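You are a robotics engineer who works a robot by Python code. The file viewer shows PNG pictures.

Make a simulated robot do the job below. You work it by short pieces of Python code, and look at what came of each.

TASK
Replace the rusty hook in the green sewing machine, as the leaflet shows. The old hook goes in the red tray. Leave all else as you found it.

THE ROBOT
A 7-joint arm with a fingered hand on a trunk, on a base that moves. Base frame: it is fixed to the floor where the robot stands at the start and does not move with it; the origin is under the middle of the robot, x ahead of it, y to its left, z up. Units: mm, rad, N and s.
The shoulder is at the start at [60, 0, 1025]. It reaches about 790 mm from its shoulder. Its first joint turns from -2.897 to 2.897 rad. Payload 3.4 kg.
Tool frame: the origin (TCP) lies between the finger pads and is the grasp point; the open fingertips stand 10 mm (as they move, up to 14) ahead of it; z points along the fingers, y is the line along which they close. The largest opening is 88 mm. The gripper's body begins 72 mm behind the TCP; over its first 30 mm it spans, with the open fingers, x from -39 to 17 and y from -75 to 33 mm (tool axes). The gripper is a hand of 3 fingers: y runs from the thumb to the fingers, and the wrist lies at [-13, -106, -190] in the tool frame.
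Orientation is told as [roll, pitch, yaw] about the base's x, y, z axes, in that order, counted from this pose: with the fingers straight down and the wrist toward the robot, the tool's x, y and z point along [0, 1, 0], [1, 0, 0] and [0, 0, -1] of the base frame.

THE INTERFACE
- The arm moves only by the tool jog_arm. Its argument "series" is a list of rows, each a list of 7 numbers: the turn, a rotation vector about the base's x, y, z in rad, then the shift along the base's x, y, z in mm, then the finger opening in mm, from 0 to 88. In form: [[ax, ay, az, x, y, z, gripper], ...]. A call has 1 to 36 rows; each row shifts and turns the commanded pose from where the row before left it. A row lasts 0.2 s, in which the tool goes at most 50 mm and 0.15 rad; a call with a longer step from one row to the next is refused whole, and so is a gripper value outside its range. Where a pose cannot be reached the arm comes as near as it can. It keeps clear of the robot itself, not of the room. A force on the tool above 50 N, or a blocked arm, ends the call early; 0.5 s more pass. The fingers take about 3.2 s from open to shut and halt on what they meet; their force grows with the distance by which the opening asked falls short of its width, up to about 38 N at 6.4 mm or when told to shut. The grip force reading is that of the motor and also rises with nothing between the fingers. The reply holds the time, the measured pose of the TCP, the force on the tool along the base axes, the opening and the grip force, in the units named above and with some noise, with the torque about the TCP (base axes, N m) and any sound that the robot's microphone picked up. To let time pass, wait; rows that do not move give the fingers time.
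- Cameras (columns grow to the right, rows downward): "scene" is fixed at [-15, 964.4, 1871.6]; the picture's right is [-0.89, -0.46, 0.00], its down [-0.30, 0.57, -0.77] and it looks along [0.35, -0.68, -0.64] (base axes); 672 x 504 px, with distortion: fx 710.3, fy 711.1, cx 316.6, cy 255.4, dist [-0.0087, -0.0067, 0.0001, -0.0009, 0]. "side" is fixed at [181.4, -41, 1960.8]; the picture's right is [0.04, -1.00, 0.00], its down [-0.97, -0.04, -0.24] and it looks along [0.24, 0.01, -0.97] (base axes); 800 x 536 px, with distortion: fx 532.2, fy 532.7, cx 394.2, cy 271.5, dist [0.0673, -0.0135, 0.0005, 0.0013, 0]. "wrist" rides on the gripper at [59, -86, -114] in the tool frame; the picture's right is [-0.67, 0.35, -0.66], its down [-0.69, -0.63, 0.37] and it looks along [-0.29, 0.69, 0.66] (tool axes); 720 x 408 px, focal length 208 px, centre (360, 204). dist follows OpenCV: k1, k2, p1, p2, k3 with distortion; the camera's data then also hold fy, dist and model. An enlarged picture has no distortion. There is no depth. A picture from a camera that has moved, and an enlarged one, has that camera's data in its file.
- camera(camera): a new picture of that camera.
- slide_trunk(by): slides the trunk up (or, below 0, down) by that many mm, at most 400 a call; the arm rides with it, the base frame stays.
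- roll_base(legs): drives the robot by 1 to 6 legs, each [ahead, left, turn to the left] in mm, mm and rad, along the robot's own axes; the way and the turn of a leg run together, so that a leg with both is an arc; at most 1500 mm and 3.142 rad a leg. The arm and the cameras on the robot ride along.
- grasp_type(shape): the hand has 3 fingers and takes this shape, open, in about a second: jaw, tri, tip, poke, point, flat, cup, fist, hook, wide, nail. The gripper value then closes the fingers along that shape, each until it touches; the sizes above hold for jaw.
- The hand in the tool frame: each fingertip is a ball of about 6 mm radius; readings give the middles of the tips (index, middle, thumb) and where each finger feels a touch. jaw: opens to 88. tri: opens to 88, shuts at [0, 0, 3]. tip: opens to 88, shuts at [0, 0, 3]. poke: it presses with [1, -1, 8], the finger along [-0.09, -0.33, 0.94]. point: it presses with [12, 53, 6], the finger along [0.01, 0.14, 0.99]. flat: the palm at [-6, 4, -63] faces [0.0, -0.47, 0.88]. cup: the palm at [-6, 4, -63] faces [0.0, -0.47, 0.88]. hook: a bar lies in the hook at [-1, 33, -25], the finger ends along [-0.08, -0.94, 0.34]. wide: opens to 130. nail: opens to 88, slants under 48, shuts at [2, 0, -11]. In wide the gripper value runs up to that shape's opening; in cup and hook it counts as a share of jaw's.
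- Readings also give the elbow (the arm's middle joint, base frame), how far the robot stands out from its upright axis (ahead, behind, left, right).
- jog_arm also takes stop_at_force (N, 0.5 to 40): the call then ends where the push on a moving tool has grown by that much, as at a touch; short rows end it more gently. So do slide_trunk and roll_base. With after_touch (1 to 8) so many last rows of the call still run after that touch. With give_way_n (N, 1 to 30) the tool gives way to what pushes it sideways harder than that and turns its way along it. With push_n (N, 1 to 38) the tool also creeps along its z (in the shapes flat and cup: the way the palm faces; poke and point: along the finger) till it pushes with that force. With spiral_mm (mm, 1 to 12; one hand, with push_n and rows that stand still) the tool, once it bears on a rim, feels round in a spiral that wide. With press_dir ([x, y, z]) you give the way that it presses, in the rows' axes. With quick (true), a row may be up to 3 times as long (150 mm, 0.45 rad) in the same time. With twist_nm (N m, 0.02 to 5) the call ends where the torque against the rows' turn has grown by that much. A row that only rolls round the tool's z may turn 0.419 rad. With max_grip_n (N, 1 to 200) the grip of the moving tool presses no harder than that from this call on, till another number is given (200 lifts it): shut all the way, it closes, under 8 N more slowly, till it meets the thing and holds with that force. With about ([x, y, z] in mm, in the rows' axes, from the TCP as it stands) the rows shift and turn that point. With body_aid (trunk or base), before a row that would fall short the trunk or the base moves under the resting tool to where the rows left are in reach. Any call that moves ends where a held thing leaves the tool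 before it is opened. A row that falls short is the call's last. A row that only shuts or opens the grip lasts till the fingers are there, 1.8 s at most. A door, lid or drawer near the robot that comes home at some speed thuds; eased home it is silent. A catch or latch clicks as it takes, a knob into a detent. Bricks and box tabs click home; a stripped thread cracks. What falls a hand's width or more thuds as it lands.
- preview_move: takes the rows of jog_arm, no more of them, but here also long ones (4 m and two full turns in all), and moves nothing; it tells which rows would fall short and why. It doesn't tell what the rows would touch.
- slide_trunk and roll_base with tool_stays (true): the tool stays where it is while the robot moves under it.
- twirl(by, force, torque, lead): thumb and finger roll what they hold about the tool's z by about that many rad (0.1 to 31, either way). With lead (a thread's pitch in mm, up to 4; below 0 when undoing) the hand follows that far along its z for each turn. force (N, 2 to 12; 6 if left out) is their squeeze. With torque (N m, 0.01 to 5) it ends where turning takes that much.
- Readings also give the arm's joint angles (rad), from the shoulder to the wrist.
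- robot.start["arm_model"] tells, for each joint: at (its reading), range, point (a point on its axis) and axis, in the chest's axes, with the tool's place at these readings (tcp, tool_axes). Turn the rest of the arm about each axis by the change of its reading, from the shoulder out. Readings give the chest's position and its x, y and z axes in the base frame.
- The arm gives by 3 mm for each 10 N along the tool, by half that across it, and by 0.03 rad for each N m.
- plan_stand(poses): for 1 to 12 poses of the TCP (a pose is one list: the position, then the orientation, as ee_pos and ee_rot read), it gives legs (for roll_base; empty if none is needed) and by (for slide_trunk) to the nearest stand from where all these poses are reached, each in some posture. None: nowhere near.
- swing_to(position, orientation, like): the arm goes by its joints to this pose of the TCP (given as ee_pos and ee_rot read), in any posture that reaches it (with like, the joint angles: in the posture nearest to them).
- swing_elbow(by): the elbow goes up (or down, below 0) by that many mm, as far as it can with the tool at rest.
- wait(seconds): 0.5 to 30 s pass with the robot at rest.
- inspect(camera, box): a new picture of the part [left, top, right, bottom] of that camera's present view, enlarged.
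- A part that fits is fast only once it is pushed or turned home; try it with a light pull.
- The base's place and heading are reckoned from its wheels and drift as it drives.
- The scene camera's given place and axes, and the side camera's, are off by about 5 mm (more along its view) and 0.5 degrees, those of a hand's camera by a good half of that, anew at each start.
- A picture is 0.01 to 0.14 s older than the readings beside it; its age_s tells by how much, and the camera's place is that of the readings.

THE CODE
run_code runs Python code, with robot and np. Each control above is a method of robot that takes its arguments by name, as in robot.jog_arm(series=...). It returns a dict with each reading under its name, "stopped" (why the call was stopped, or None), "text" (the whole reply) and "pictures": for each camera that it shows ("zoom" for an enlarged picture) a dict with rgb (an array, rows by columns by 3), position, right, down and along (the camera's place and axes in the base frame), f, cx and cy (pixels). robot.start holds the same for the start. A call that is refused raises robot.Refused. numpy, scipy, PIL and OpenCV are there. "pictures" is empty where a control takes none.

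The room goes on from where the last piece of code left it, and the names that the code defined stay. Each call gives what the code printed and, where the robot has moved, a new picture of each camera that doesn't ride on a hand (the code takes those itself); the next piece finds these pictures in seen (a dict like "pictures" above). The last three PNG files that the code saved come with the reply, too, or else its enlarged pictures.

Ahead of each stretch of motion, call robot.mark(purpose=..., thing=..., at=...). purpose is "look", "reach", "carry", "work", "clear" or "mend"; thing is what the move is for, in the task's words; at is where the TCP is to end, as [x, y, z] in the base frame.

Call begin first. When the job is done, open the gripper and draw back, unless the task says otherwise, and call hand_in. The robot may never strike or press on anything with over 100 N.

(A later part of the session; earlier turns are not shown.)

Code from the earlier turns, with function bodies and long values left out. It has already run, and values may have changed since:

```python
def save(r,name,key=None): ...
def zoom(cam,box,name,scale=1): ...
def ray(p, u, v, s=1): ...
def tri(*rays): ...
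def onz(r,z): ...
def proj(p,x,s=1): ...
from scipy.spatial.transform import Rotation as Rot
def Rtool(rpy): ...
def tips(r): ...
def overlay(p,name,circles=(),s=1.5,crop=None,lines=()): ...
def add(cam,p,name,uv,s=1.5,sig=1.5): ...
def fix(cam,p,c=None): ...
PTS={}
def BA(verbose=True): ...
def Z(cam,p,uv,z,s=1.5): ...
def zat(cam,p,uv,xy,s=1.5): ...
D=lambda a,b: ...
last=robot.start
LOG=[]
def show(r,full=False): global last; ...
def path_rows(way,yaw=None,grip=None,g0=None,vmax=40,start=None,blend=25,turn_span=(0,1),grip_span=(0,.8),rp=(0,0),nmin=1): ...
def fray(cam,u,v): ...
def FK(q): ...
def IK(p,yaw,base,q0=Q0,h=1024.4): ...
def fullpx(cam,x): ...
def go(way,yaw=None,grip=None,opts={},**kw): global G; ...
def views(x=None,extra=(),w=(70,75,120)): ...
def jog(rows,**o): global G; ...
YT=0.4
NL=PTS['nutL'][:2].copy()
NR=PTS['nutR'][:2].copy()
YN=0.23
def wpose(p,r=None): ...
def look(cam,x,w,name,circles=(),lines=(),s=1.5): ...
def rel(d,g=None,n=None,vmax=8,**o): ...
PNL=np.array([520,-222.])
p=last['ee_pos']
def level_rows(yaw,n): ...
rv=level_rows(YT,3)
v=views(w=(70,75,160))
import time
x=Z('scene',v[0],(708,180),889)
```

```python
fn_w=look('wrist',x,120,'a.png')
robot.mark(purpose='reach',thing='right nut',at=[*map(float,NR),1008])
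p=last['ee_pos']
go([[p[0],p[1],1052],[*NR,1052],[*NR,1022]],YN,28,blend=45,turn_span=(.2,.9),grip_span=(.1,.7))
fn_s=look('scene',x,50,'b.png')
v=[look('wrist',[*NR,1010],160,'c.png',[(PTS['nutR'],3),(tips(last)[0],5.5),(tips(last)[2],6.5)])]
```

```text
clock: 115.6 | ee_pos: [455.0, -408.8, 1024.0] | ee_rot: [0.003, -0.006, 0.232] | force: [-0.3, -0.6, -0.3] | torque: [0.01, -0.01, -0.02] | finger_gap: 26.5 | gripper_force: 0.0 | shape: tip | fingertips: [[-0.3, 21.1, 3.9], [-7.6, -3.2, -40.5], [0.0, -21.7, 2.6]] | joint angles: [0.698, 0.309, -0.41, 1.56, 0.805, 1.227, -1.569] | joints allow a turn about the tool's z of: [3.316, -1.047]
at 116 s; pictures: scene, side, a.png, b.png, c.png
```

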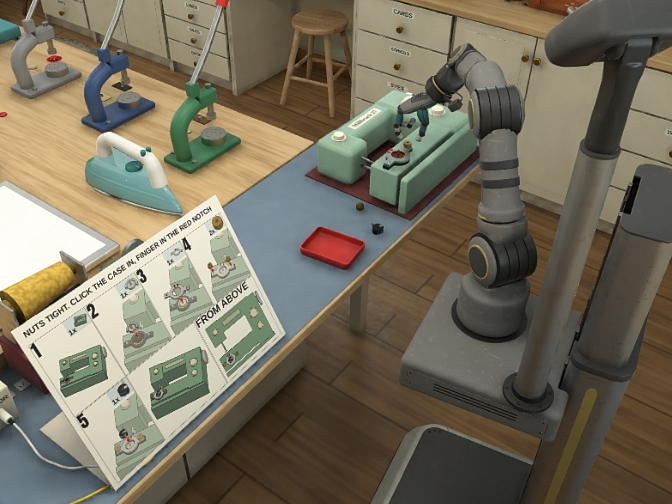

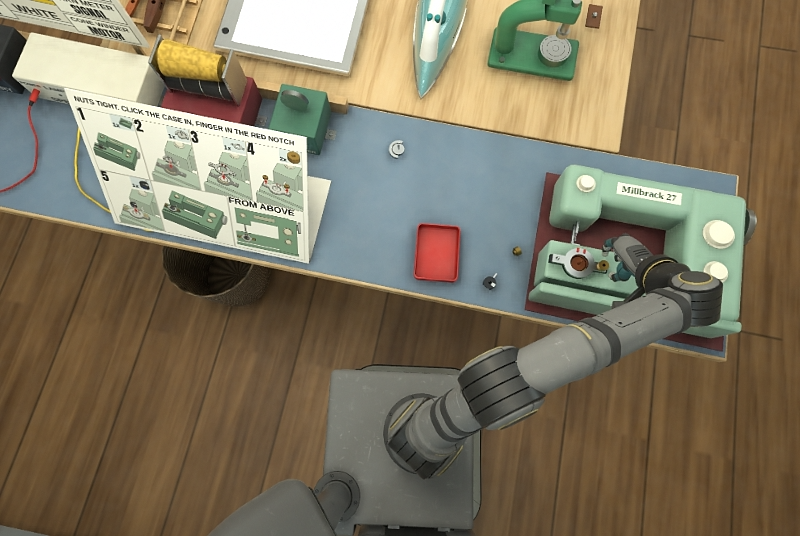

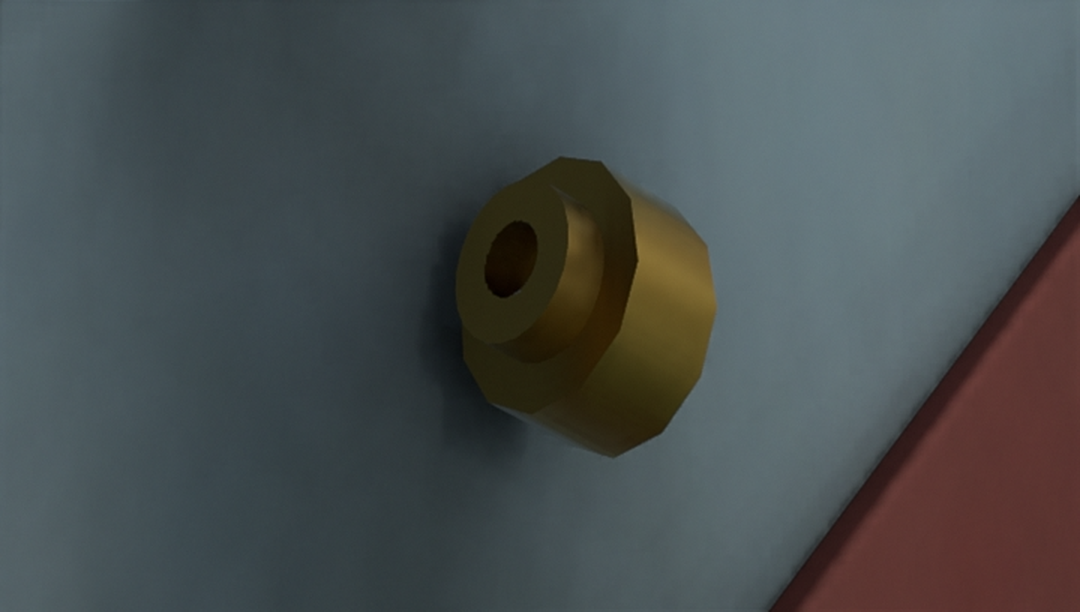

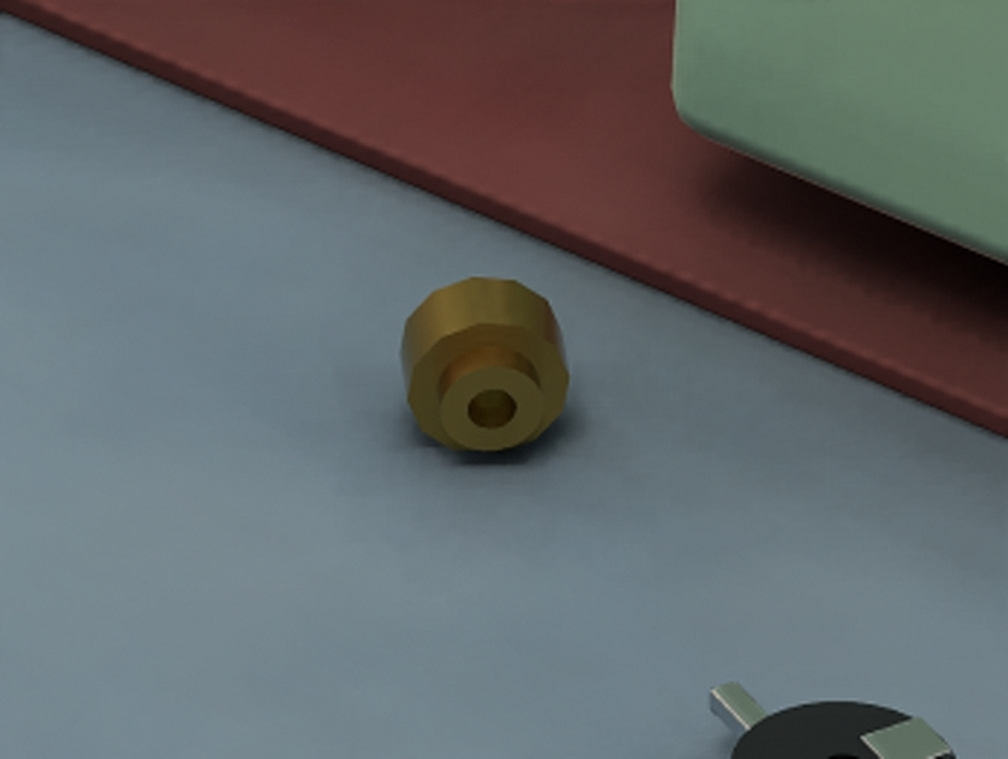

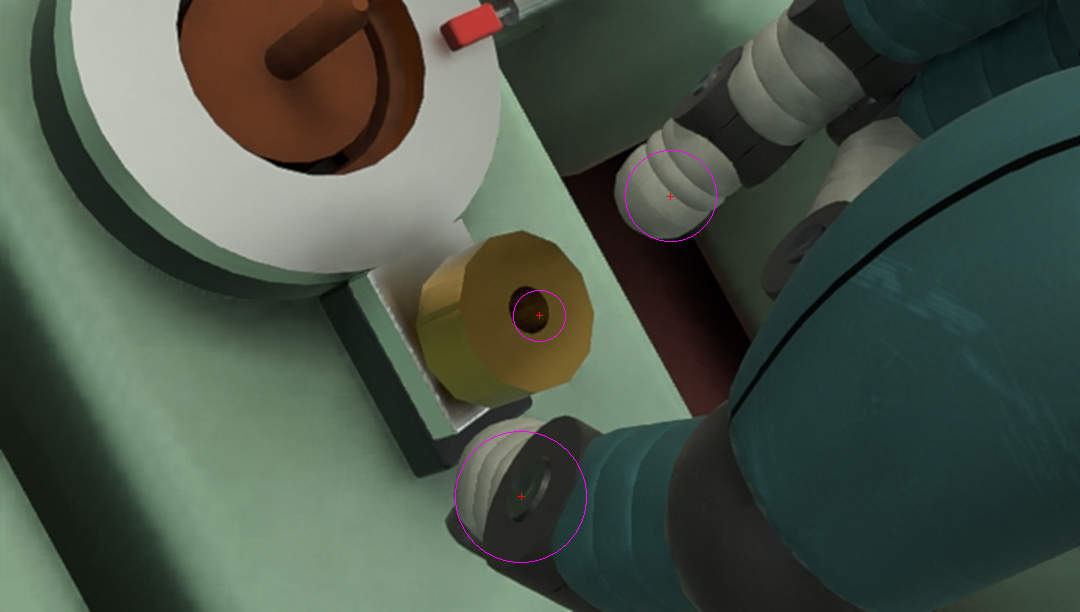

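```python
v=views([*NR,1012],[(PTS['nutL'],3),(PTS['nutR'],3),(PTS['pin'],1)],w=(70,75,160))
fn_d=look('side',x,50,'c.png')
```

```text
at 116 s; pictures: a.png, b.png, c.png
```

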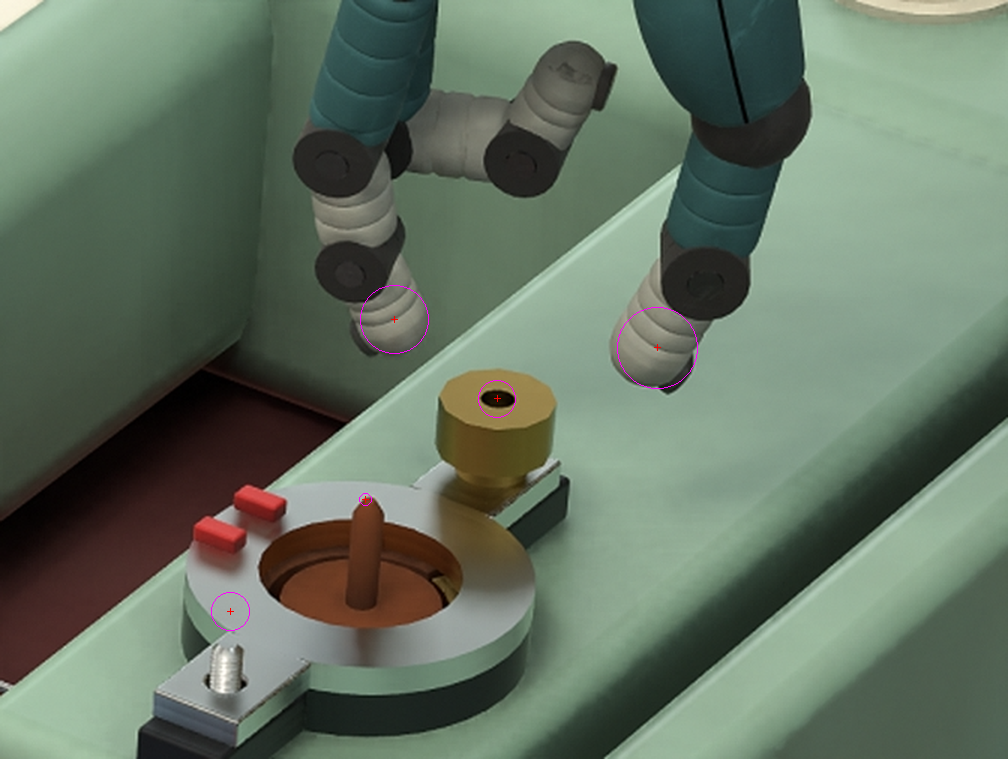

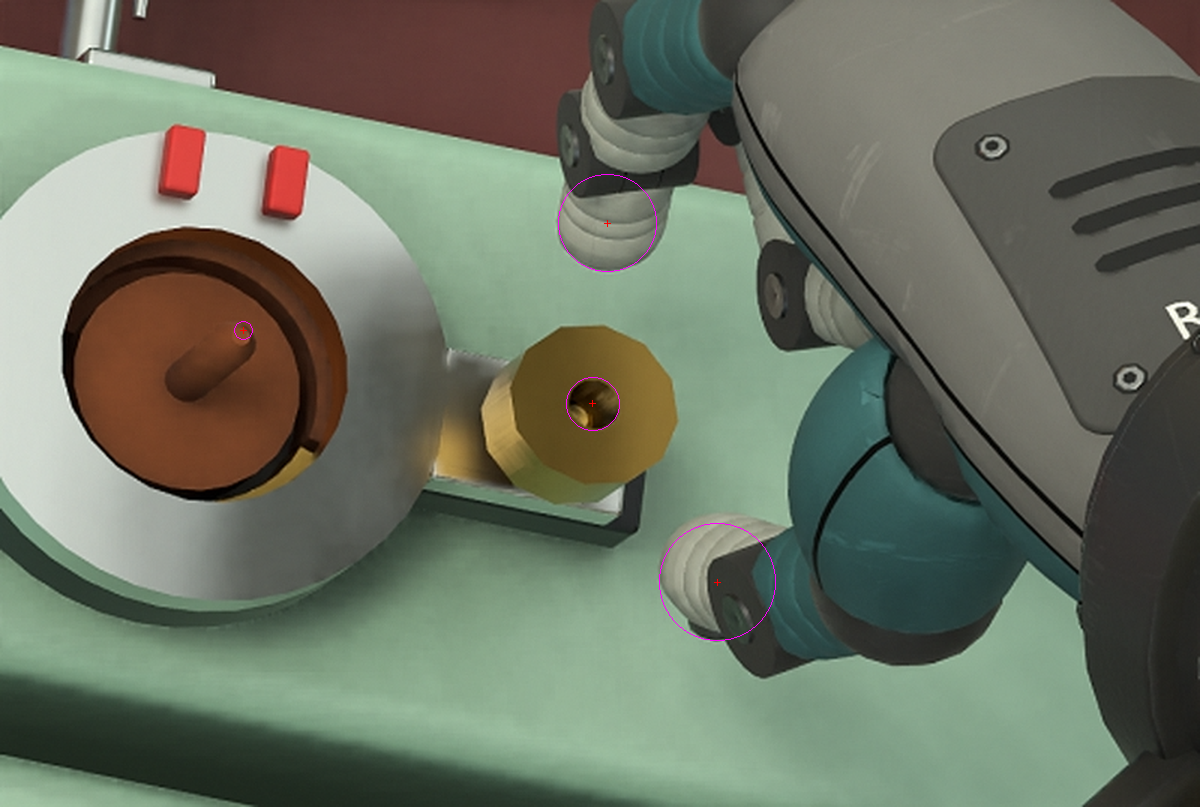

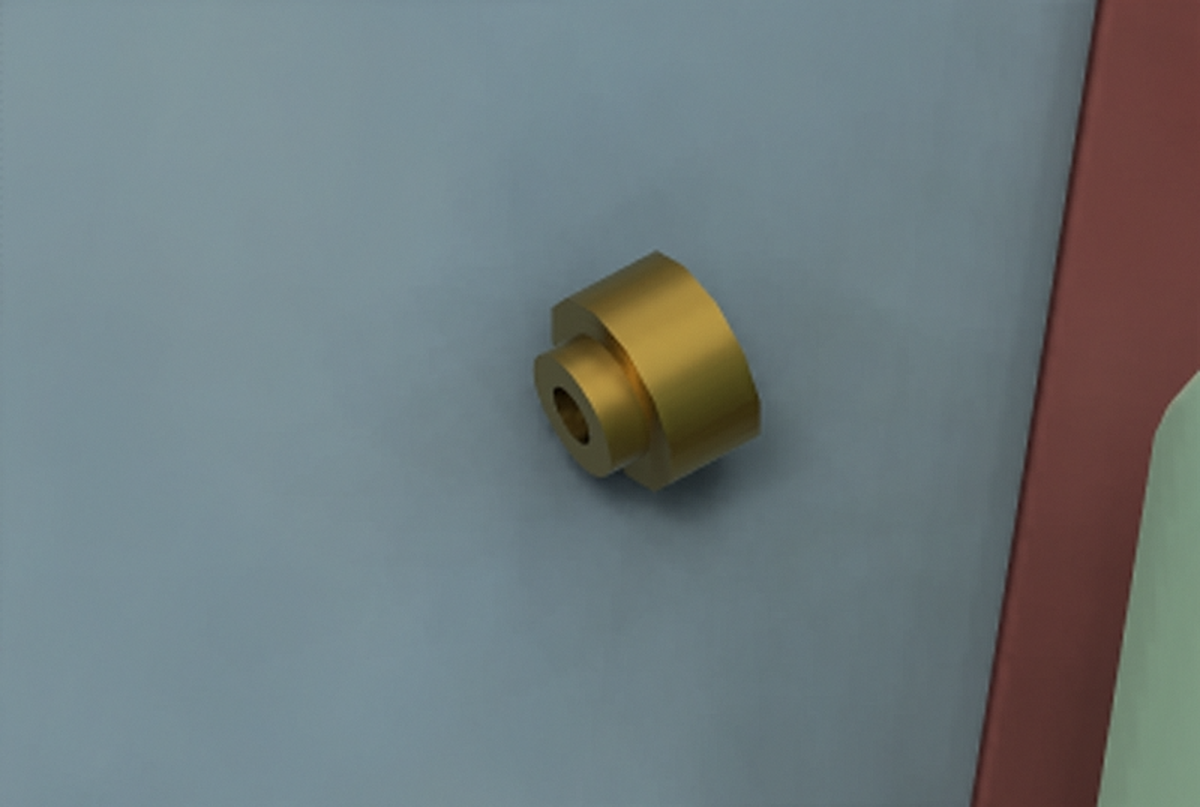

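```python
rel([1.1,3.6,-15.2],28)
e=np.array(last['ee_pos'])-[*NR,1008.2];print(e)
assert np.linalg.norm(e[:2])<1.8 and abs(e[2])<1.6
robot.mark(purpose='work',thing='right nut',at=[*map(float,NR),1016])
show(robot.twirl(by=-31,lead=-0.9,force=8));G=0
v=views([*NR,1010],[(PTS['nutL'],3),(PTS['nutR'],3),(PTS['pin'],1)],w=(70,75,160))
```

```text
clock: 116.5 | ee_pos: [457.3, -404.9, 1008.8] | ee_rot: [0.001, -0.004, 0.232] | force: [-0.6, -0.8, -1.0] | torque: [-0.02, 0.01, 0.0] | finger_gap: 26.5 | gripper_force: 0.0 | shape: tip | fingertips: [[-0.3, 21.1, 3.9], [-7.6, -3.2, -40.5], [0.0, -21.7, 2.6]] | joint angles: [0.693, 0.307, -0.403, 1.609, 0.815, 1.183, -1.595] | joints allow a turn about the tool's z of: [0.873, -1.222]
[-0.037  0.544  0.6  ]
clock: 185.1 | ee_pos: [456.5, -405.6, 1012.1] | ee_rot: [-0.008, 0.006, 1.1] | force: [0.1, 0.0, -0.2] | mean force: [0.32, 0.12, -0.05] | torque: [0.01, -0.03, 0.0] | finger_gap: 21.0 | gripper_force: 0.1 | shape: tip | fingertips: [[-0.1, 16.0, 3.6], [-7.5, -4.4, -41.2], [0.3, -17.7, 4.3]] | joint angles: [0.906, 0.66, -0.133, 1.052, 0.63, 1.766, -2.11] | fingers rolled: -8.203 | strokes: 8
at 185 s; pictures: scene, side, a.png, b.png, c.png
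```

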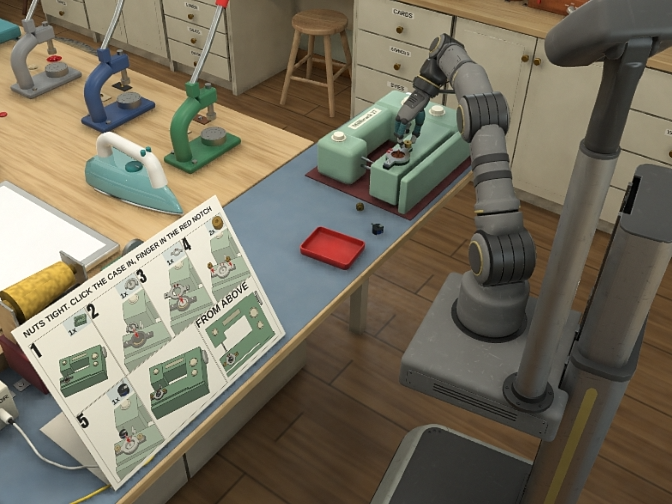

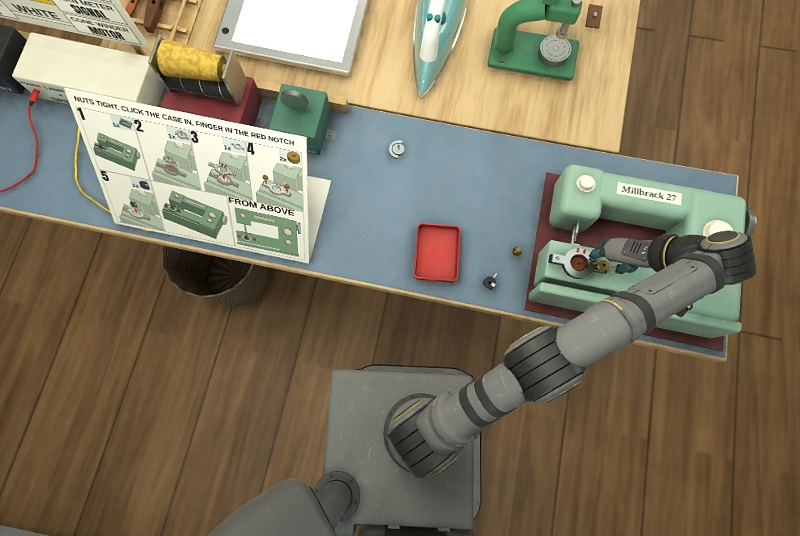

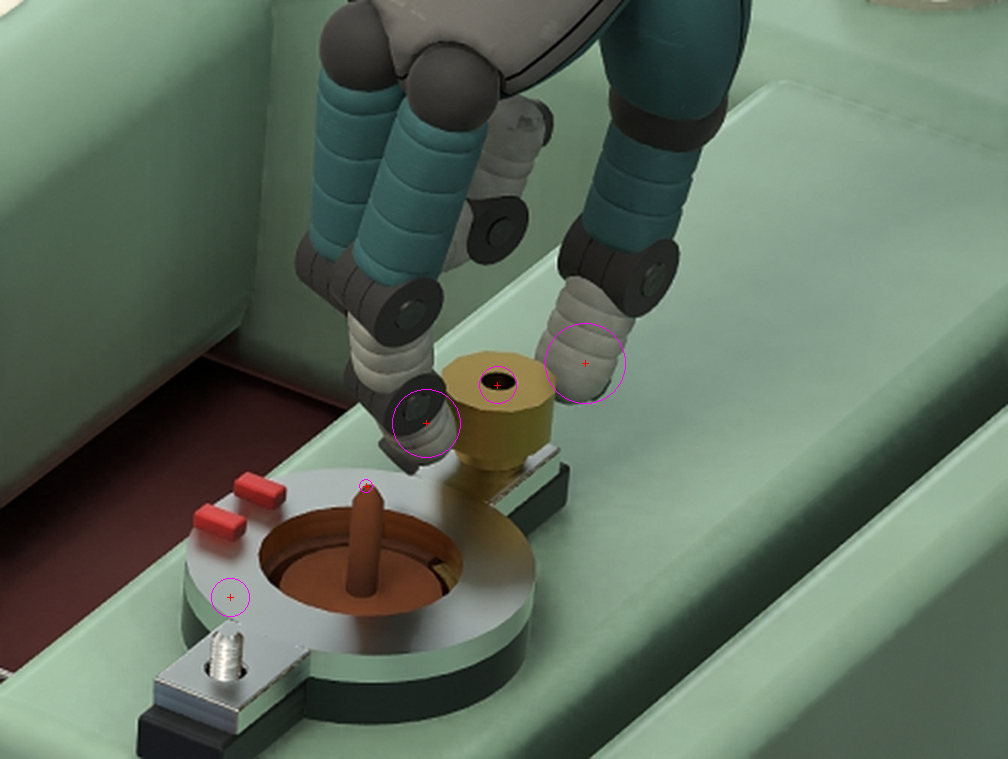

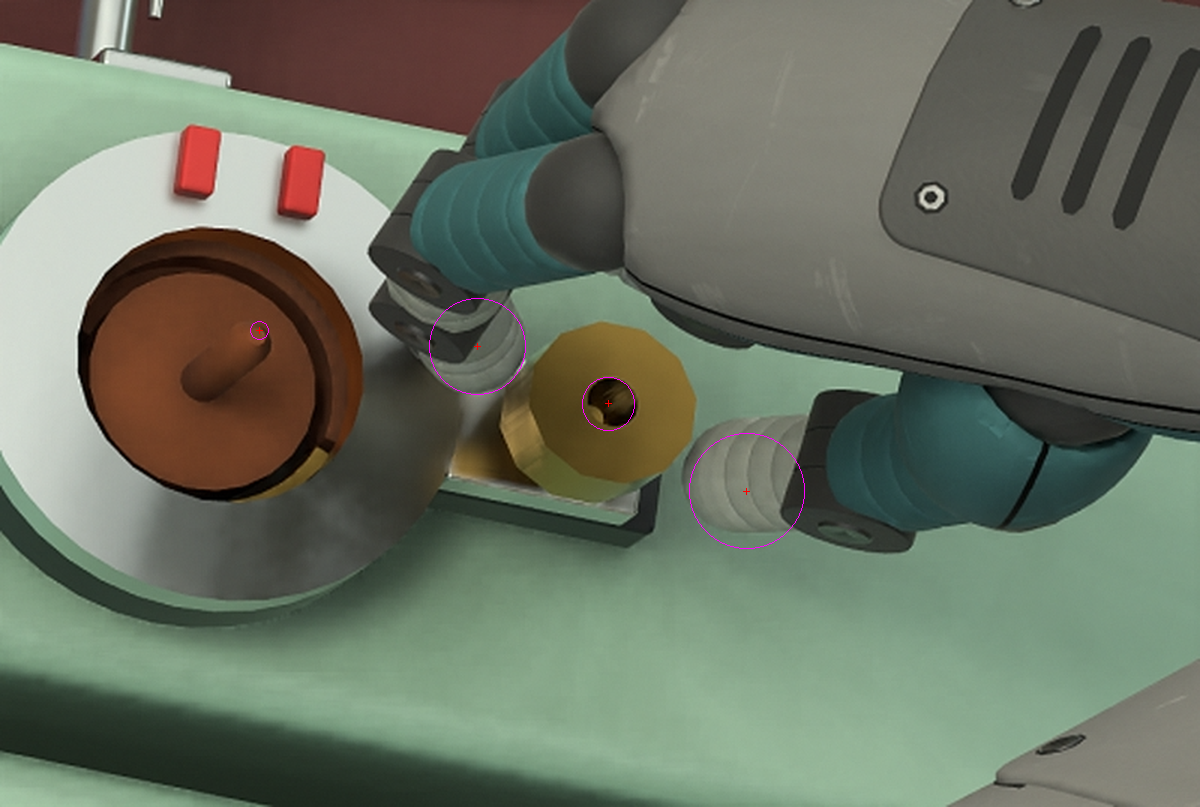

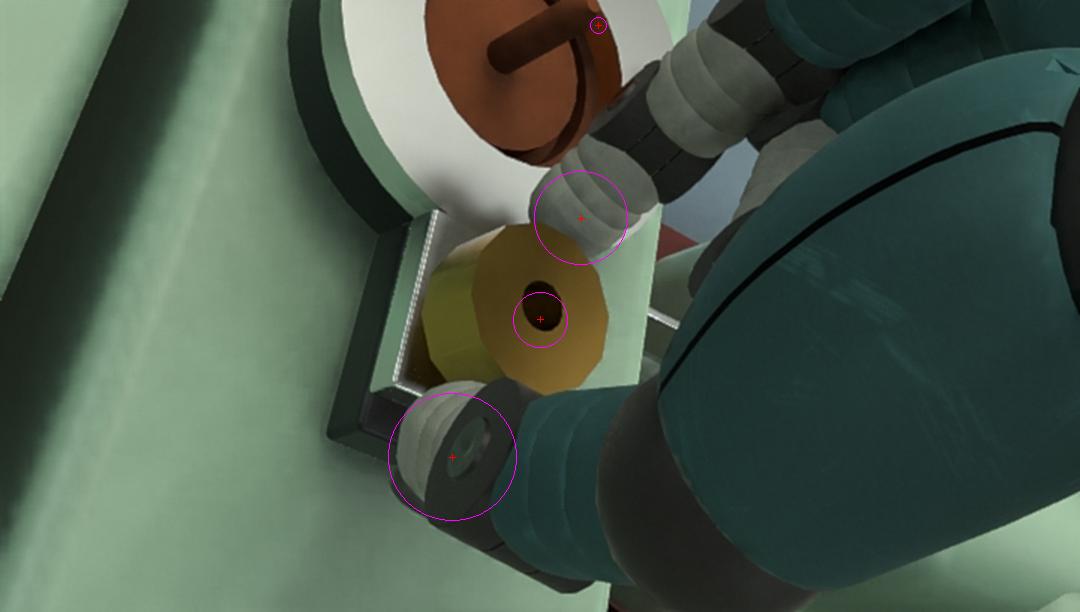

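```python
G=22
rel([0,0,-1.8],22)
show(robot.twirl(by=-20,lead=-0.8,force=6));G=0
v=views([*NR,1010],[(PTS['nutL'],3),(PTS['nutR'],3),(PTS['pin'],1)],w=(70,75,160))
```

```text
clock: 185.8 | ee_pos: [458.1, -405.1, 1007.8] | ee_rot: [-0.008, 0.006, 1.1] | force: [0.1, 0.1, 0.3] | torque: [-0.01, -0.01, -0.01] | finger_gap: 21.5 | gripper_force: 0.1 | shape: tip | fingertips: [[-0.1, 16.0, 3.6], [-6.9, -4.9, -40.5], [1.3, -18.6, 3.4]] | joint angles: [0.906, 0.66, -0.133, 1.056, 0.63, 1.763, -2.11] | joints allow a turn about the tool's z of: [1.745, -0.349]
clock: 213.8 | ee_pos: [457.7, -406.0, 1016.2] | ee_rot: [-0.016, 0.009, 1.094] | force: [-0.1, 1.0, 1.0] | torque: [0.03, -0.01, 0.02] | finger_gap: 16.7 | gripper_force: 2.8 | shape: tip | fingertips: [[0.1, 14.3, 3.5], [-7.0, -3.1, -45.4], [-0.6, -12.0, 2.7]] | touch: [[1.5, 9.8, 5.6], -, [-1.1, -8.2, 4.4]] | joint angles: [0.927, 0.649, -0.099, 1.047, 0.614, 1.763, -2.094] | fingers rolled: -3.142 | strokes: 3 | stopped: it has come off its thread and is still held
at 214 s; pictures: scene, side, a.png, b.png, c.png
```

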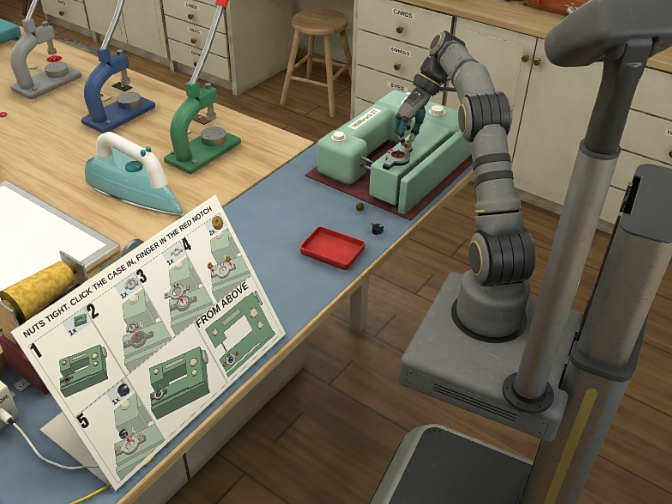

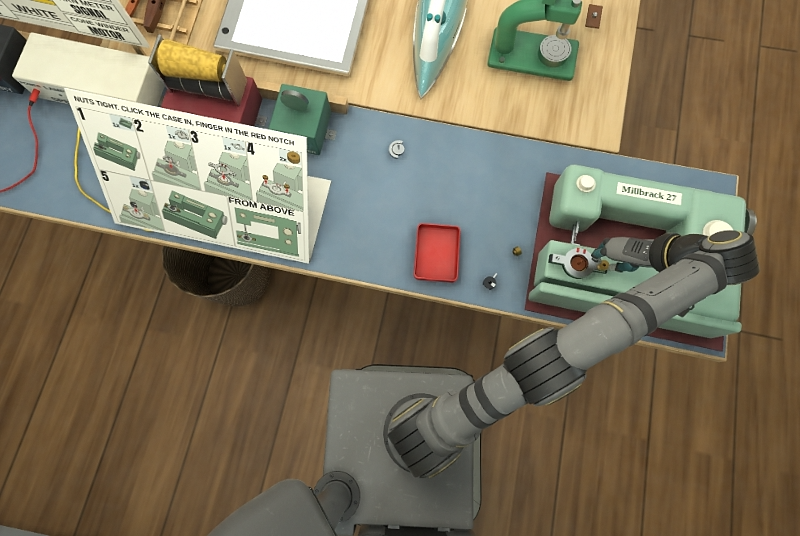

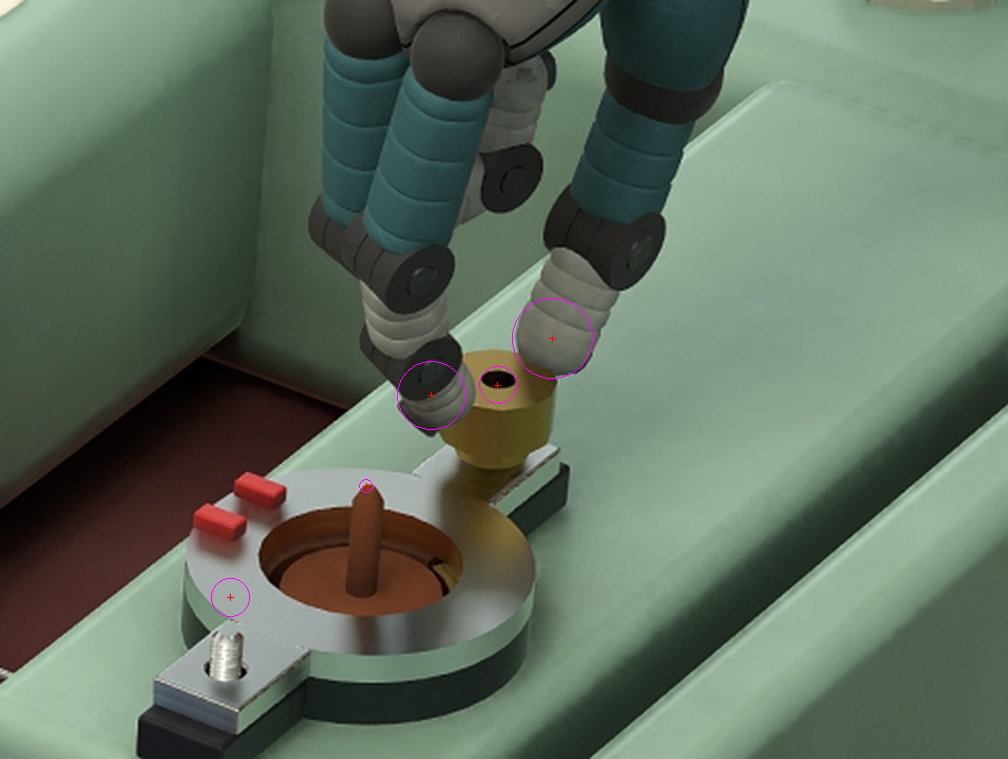

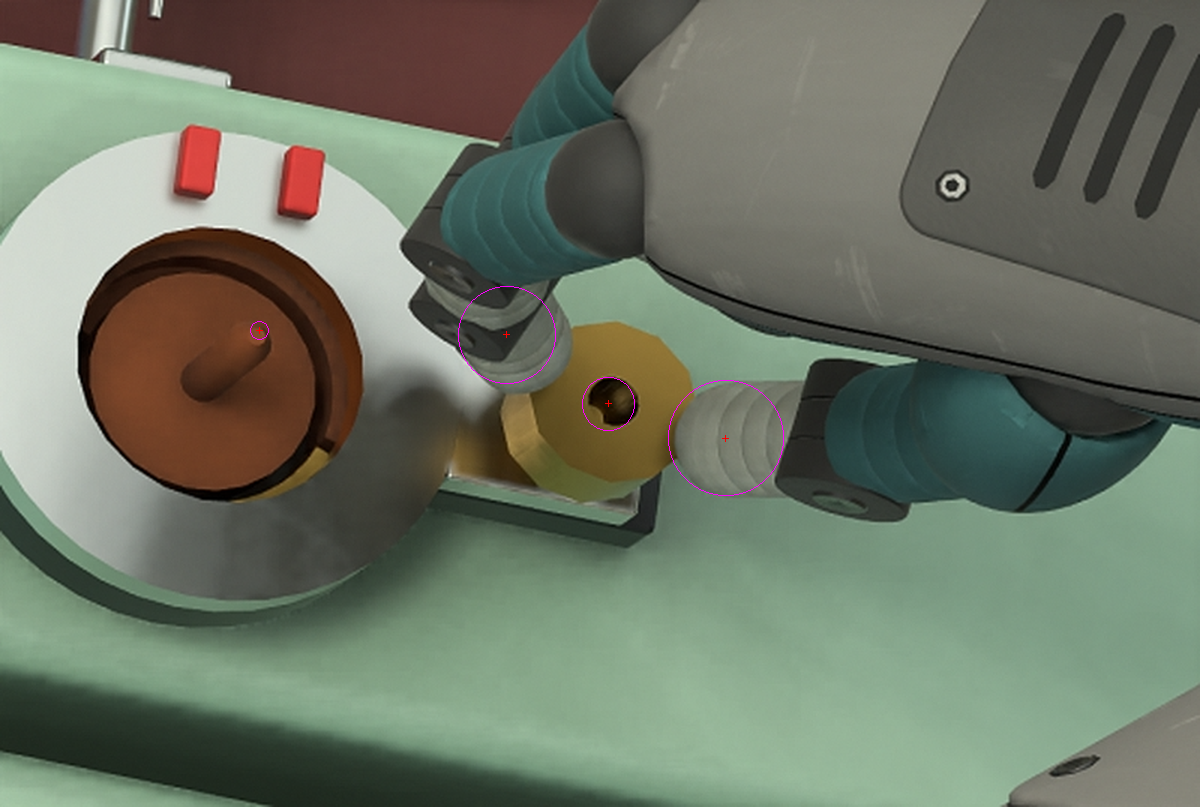

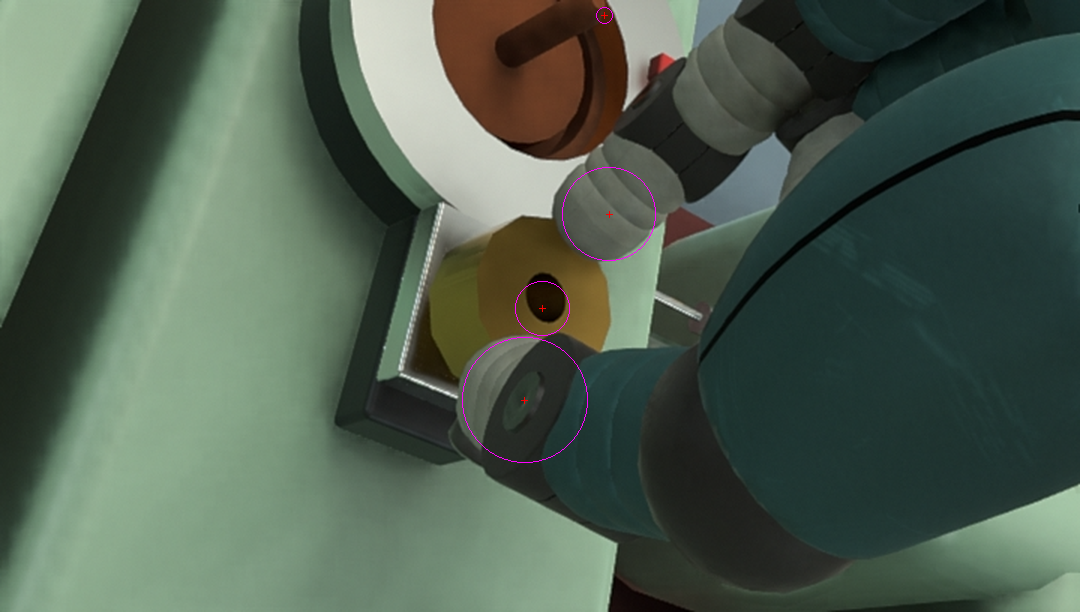

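```python
print(zat('scene',v[0],(498,379),NR))
for tot in (1.7,2.2,2.6,3.0):
    n=int(np.ceil(tot/.3))
    rows=[[0,0,0,0,0,-7,25]]+[[0,0,-tot/n,0,0,0,25]]*n+[[0,0,tot/n,0,0,0,25]]*n
    print(tot,robot.preview_move(series=rows)['text'])
q=np.array(last['joint angles'])
for y in np.arange(1.1,-2.1,-.3):
    q,e,J=IK([*NR,1009],y,(84.4,-87.6),q);print(round(y,2),q.round(2),round(e,1))
```

```text
[ 457.388 -405.426 1010.964]
1.7 every row is in reach
fingertips at the last pose, as now bent (base frame): [[464.0, -393.0, 1006.0], [463.0, -411.0, 1054.0], [453.0, -417.0, 1007.0]]
2.2 every row is in reach
fingertips at the last pose, as now bent (base frame): [[464.0, -393.0, 1006.0], [463.0, -411.0, 1054.0], [453.0, -417.0, 1007.0]]
2.6 every row is in reach
fingertips at the last pose, as now bent (base frame): [[464.0, -393.0, 1006.0], [463.0, -411.0, 1054.0], [453.0, -417.0, 1007.0]]
3.0 every row is in reach
fingertips at the last pose, as now bent (base frame): [[464.0, -393.0, 1006.0], [463.0, -411.0, 1054.0], [453.0, -417.0, 1007.0]]
1.1 [ 0.93  0.67 -0.1   1.04  0.61  1.77 -2.1 ] 0.0
0.8 [ 0.92  0.54 -0.14  1.25  0.69  1.57 -1.93] 0.0
0.5 [ 0.9   0.41 -0.18  1.45  0.74  1.36 -1.75] 0.0
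0.2 [ 0.85  0.28 -0.21  1.62  0.75  1.14 -1.54] 0.0
-0.1 [ 0.79  0.17 -0.23  1.76  0.7   0.91 -1.27] 0.0
-0.4 [ 0.72  0.08 -0.23  1.87  0.54  0.69 -0.88] 0.0
-0.7 [ 0.66  0.03 -0.21  1.93  0.2   0.55 -0.3 ] 0.0
-1.0 [ 0.59  0.02 -0.18  1.94 -0.25  0.57  0.4 ] 0.0
-1.3 [ 0.52  0.05 -0.17  1.9  -0.55  0.72  0.95] 0.0
-1.6 [ 0.45  0.13 -0.17  1.81 -0.65  0.92  1.31] 0.0
-1.9 [ 0.4   0.23 -0.19  1.68 -0.65  1.14  1.57] 0.0
at 214 s; pictures: scene, side
```

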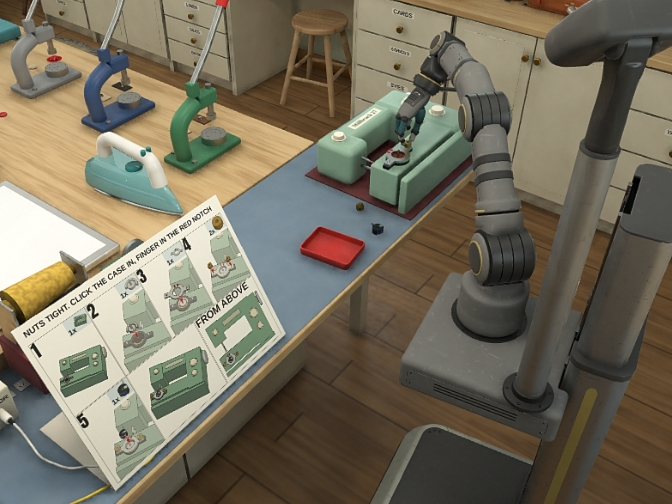

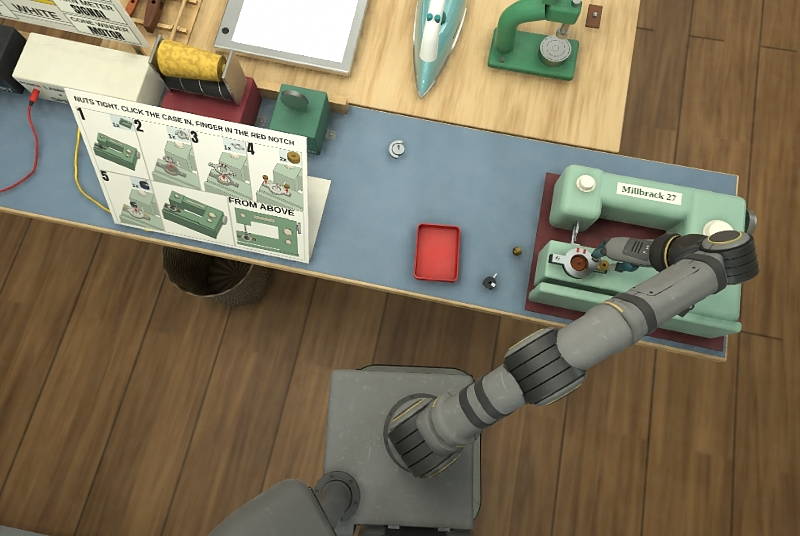

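```python
robot.mark(purpose='work',thing='right nut',at=[*map(float,NR),1010])
jog([[0,0,0,0,0,0,28]])
go([[NR[0],NR[1],1009.5]],-1.6,28)
v=views([*NR,1010],[(PTS['nutL'],3),(PTS['nutR'],3),(PTS['pin'],1)],w=(70,75,160))
```

```text
clock: 215.1 | ee_pos: [457.9, -406.8, 1017.7] | ee_rot: [-0.016, 0.009, 1.094] | force: [-0.7, 0.4, -0.6] | mean force: [0.19, 0.38, 0.52] | torque: [0.01, -0.02, 0.04] | finger_gap: 27.3 | gripper_force: 0.0 | shape: tip | fingertips: [[0.9, 19.3, 3.1], [-7.0, -3.0, -41.2], [0.9, -19.5, 1.3]] | joint angles: [0.927, 0.649, -0.099, 1.045, 0.614, 1.765, -2.091] | joints allow a turn about the tool's z of: [1.745, -0.349]
clock: 220.9 | ee_pos: [456.6, -404.8, 1006.9] | ee_rot: [-0.001, -0.002, -1.599] | force: [-0.6, 0.6, 0.3] | torque: [-0.04, 0.03, 0.02] | finger_gap: 28.0 | gripper_force: 0.1 | shape: tip | fingertips: [[0.9, 19.3, 3.1], [-7.4, -2.9, -39.6], [0.9, -19.5, 1.3]] | joint angles: [0.414, 0.131, -0.202, 1.815, -0.649, 0.922, 1.319] | joints allow a turn about the tool's z of: [1.571, -0.698]
at 221 s; pictures: scene, side, a.png, b.png, c.png
```

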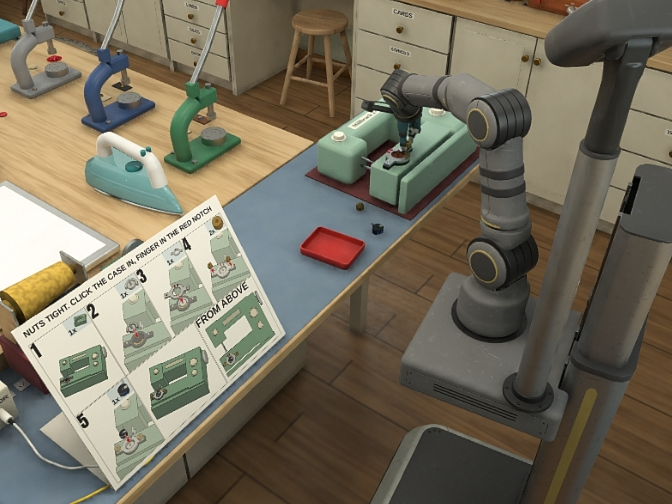

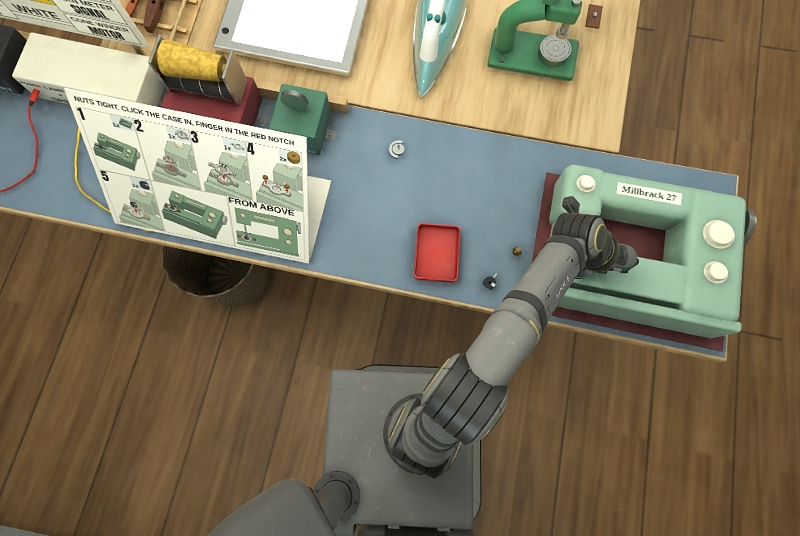

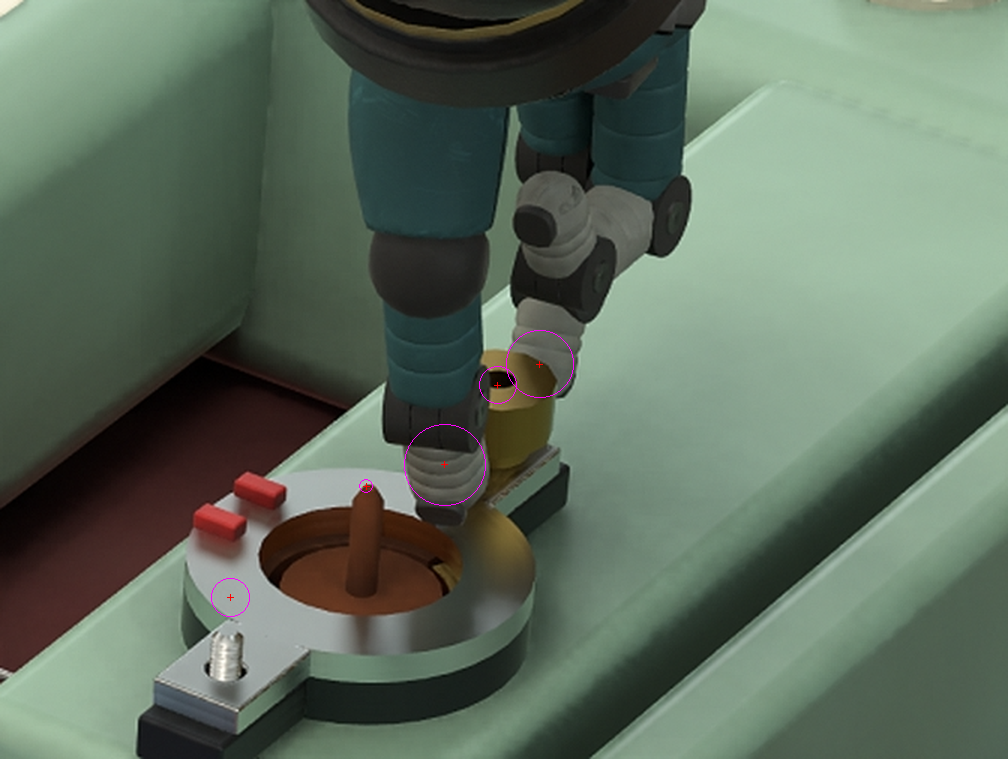

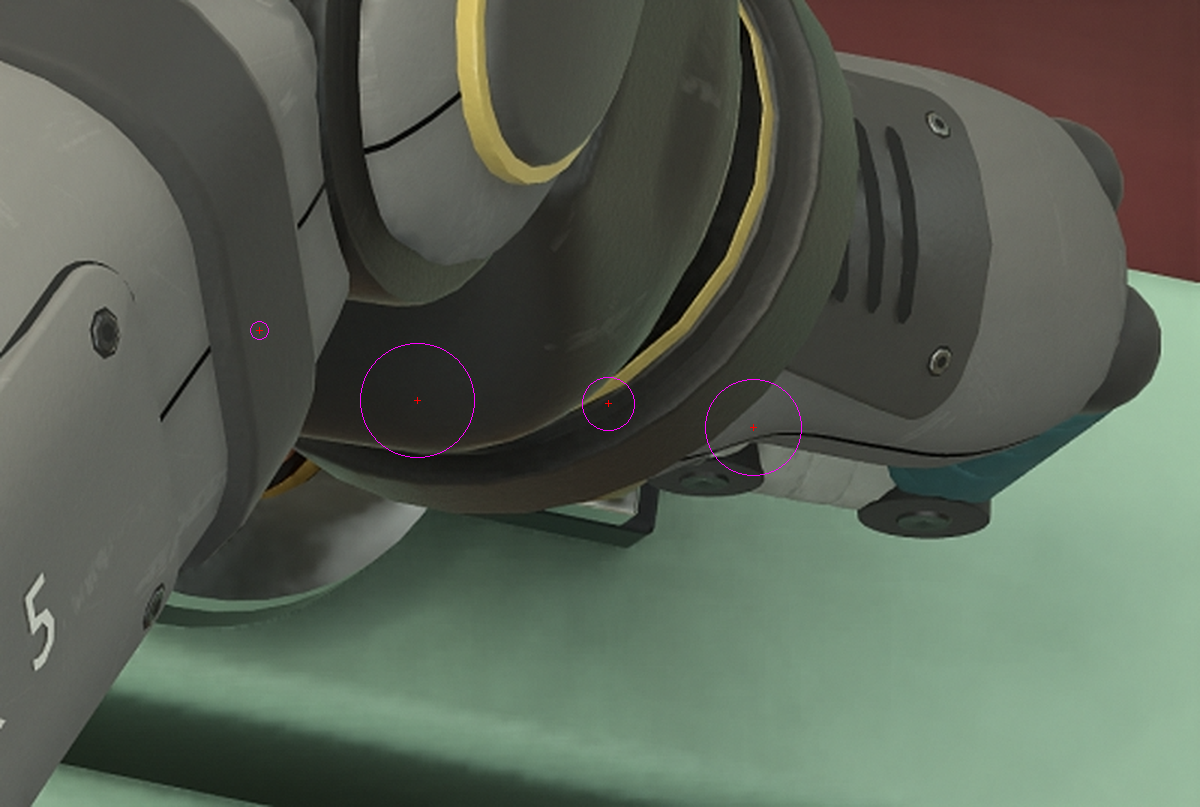

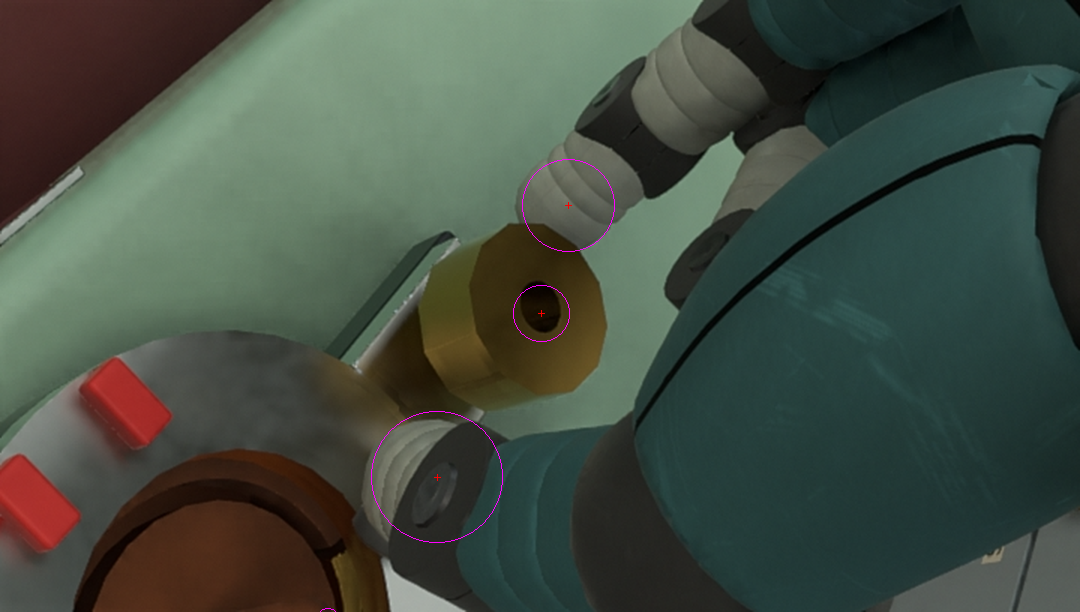

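```python
def turn_rows(a,dz,g,step=.15,dxy=(0,0)):
    n=int(np.ceil(abs(a)/step))+1
    w=np.ones(n);w[0]=w[-1]=.5;w/=w.sum()
    return [[0,0,a*k,dxy[0]*k,dxy[1]*k,dz*k,g] for k in w]
Z0=lambda g:[0,0,0,0,0,0,g]
jog([[0,0,0,0,-0.3,1.2,25],Z0(0)]+turn_rows(2.6,.35,0,.145),max_grip_n=8)
v=views([*NR,1010],[(PTS['nutL'],3),(PTS['nutR'],3),(PTS['pin'],1)],w=(70,75,160))
```

```text
clock: 226.4 | ee_pos: [456.8, -404.8, 1008.3] | ee_rot: [-0.007, 0.002, 1.003] | force: [-0.5, 0.4, -0.3] | torque: [-0.01, 0.01, -0.03] | finger_gap: 14.7 | gripper_force: 7.6 | shape: tip | fingertips: [[-0.2, 11.5, 2.9], [-6.8, -2.1, -49.5], [1.1, -12.8, 1.8]] | touch: [[-0.1, 8.8, 2.4], -, [1.8, -9.3, 1.8]] | joint angles: [0.918, 0.62, -0.127, 1.122, 0.648, 1.702, -2.049] | joints allow a turn about the tool's z of: [1.745, -0.524]
at 226 s; pictures: scene, side, a.png, b.png, c.png
```

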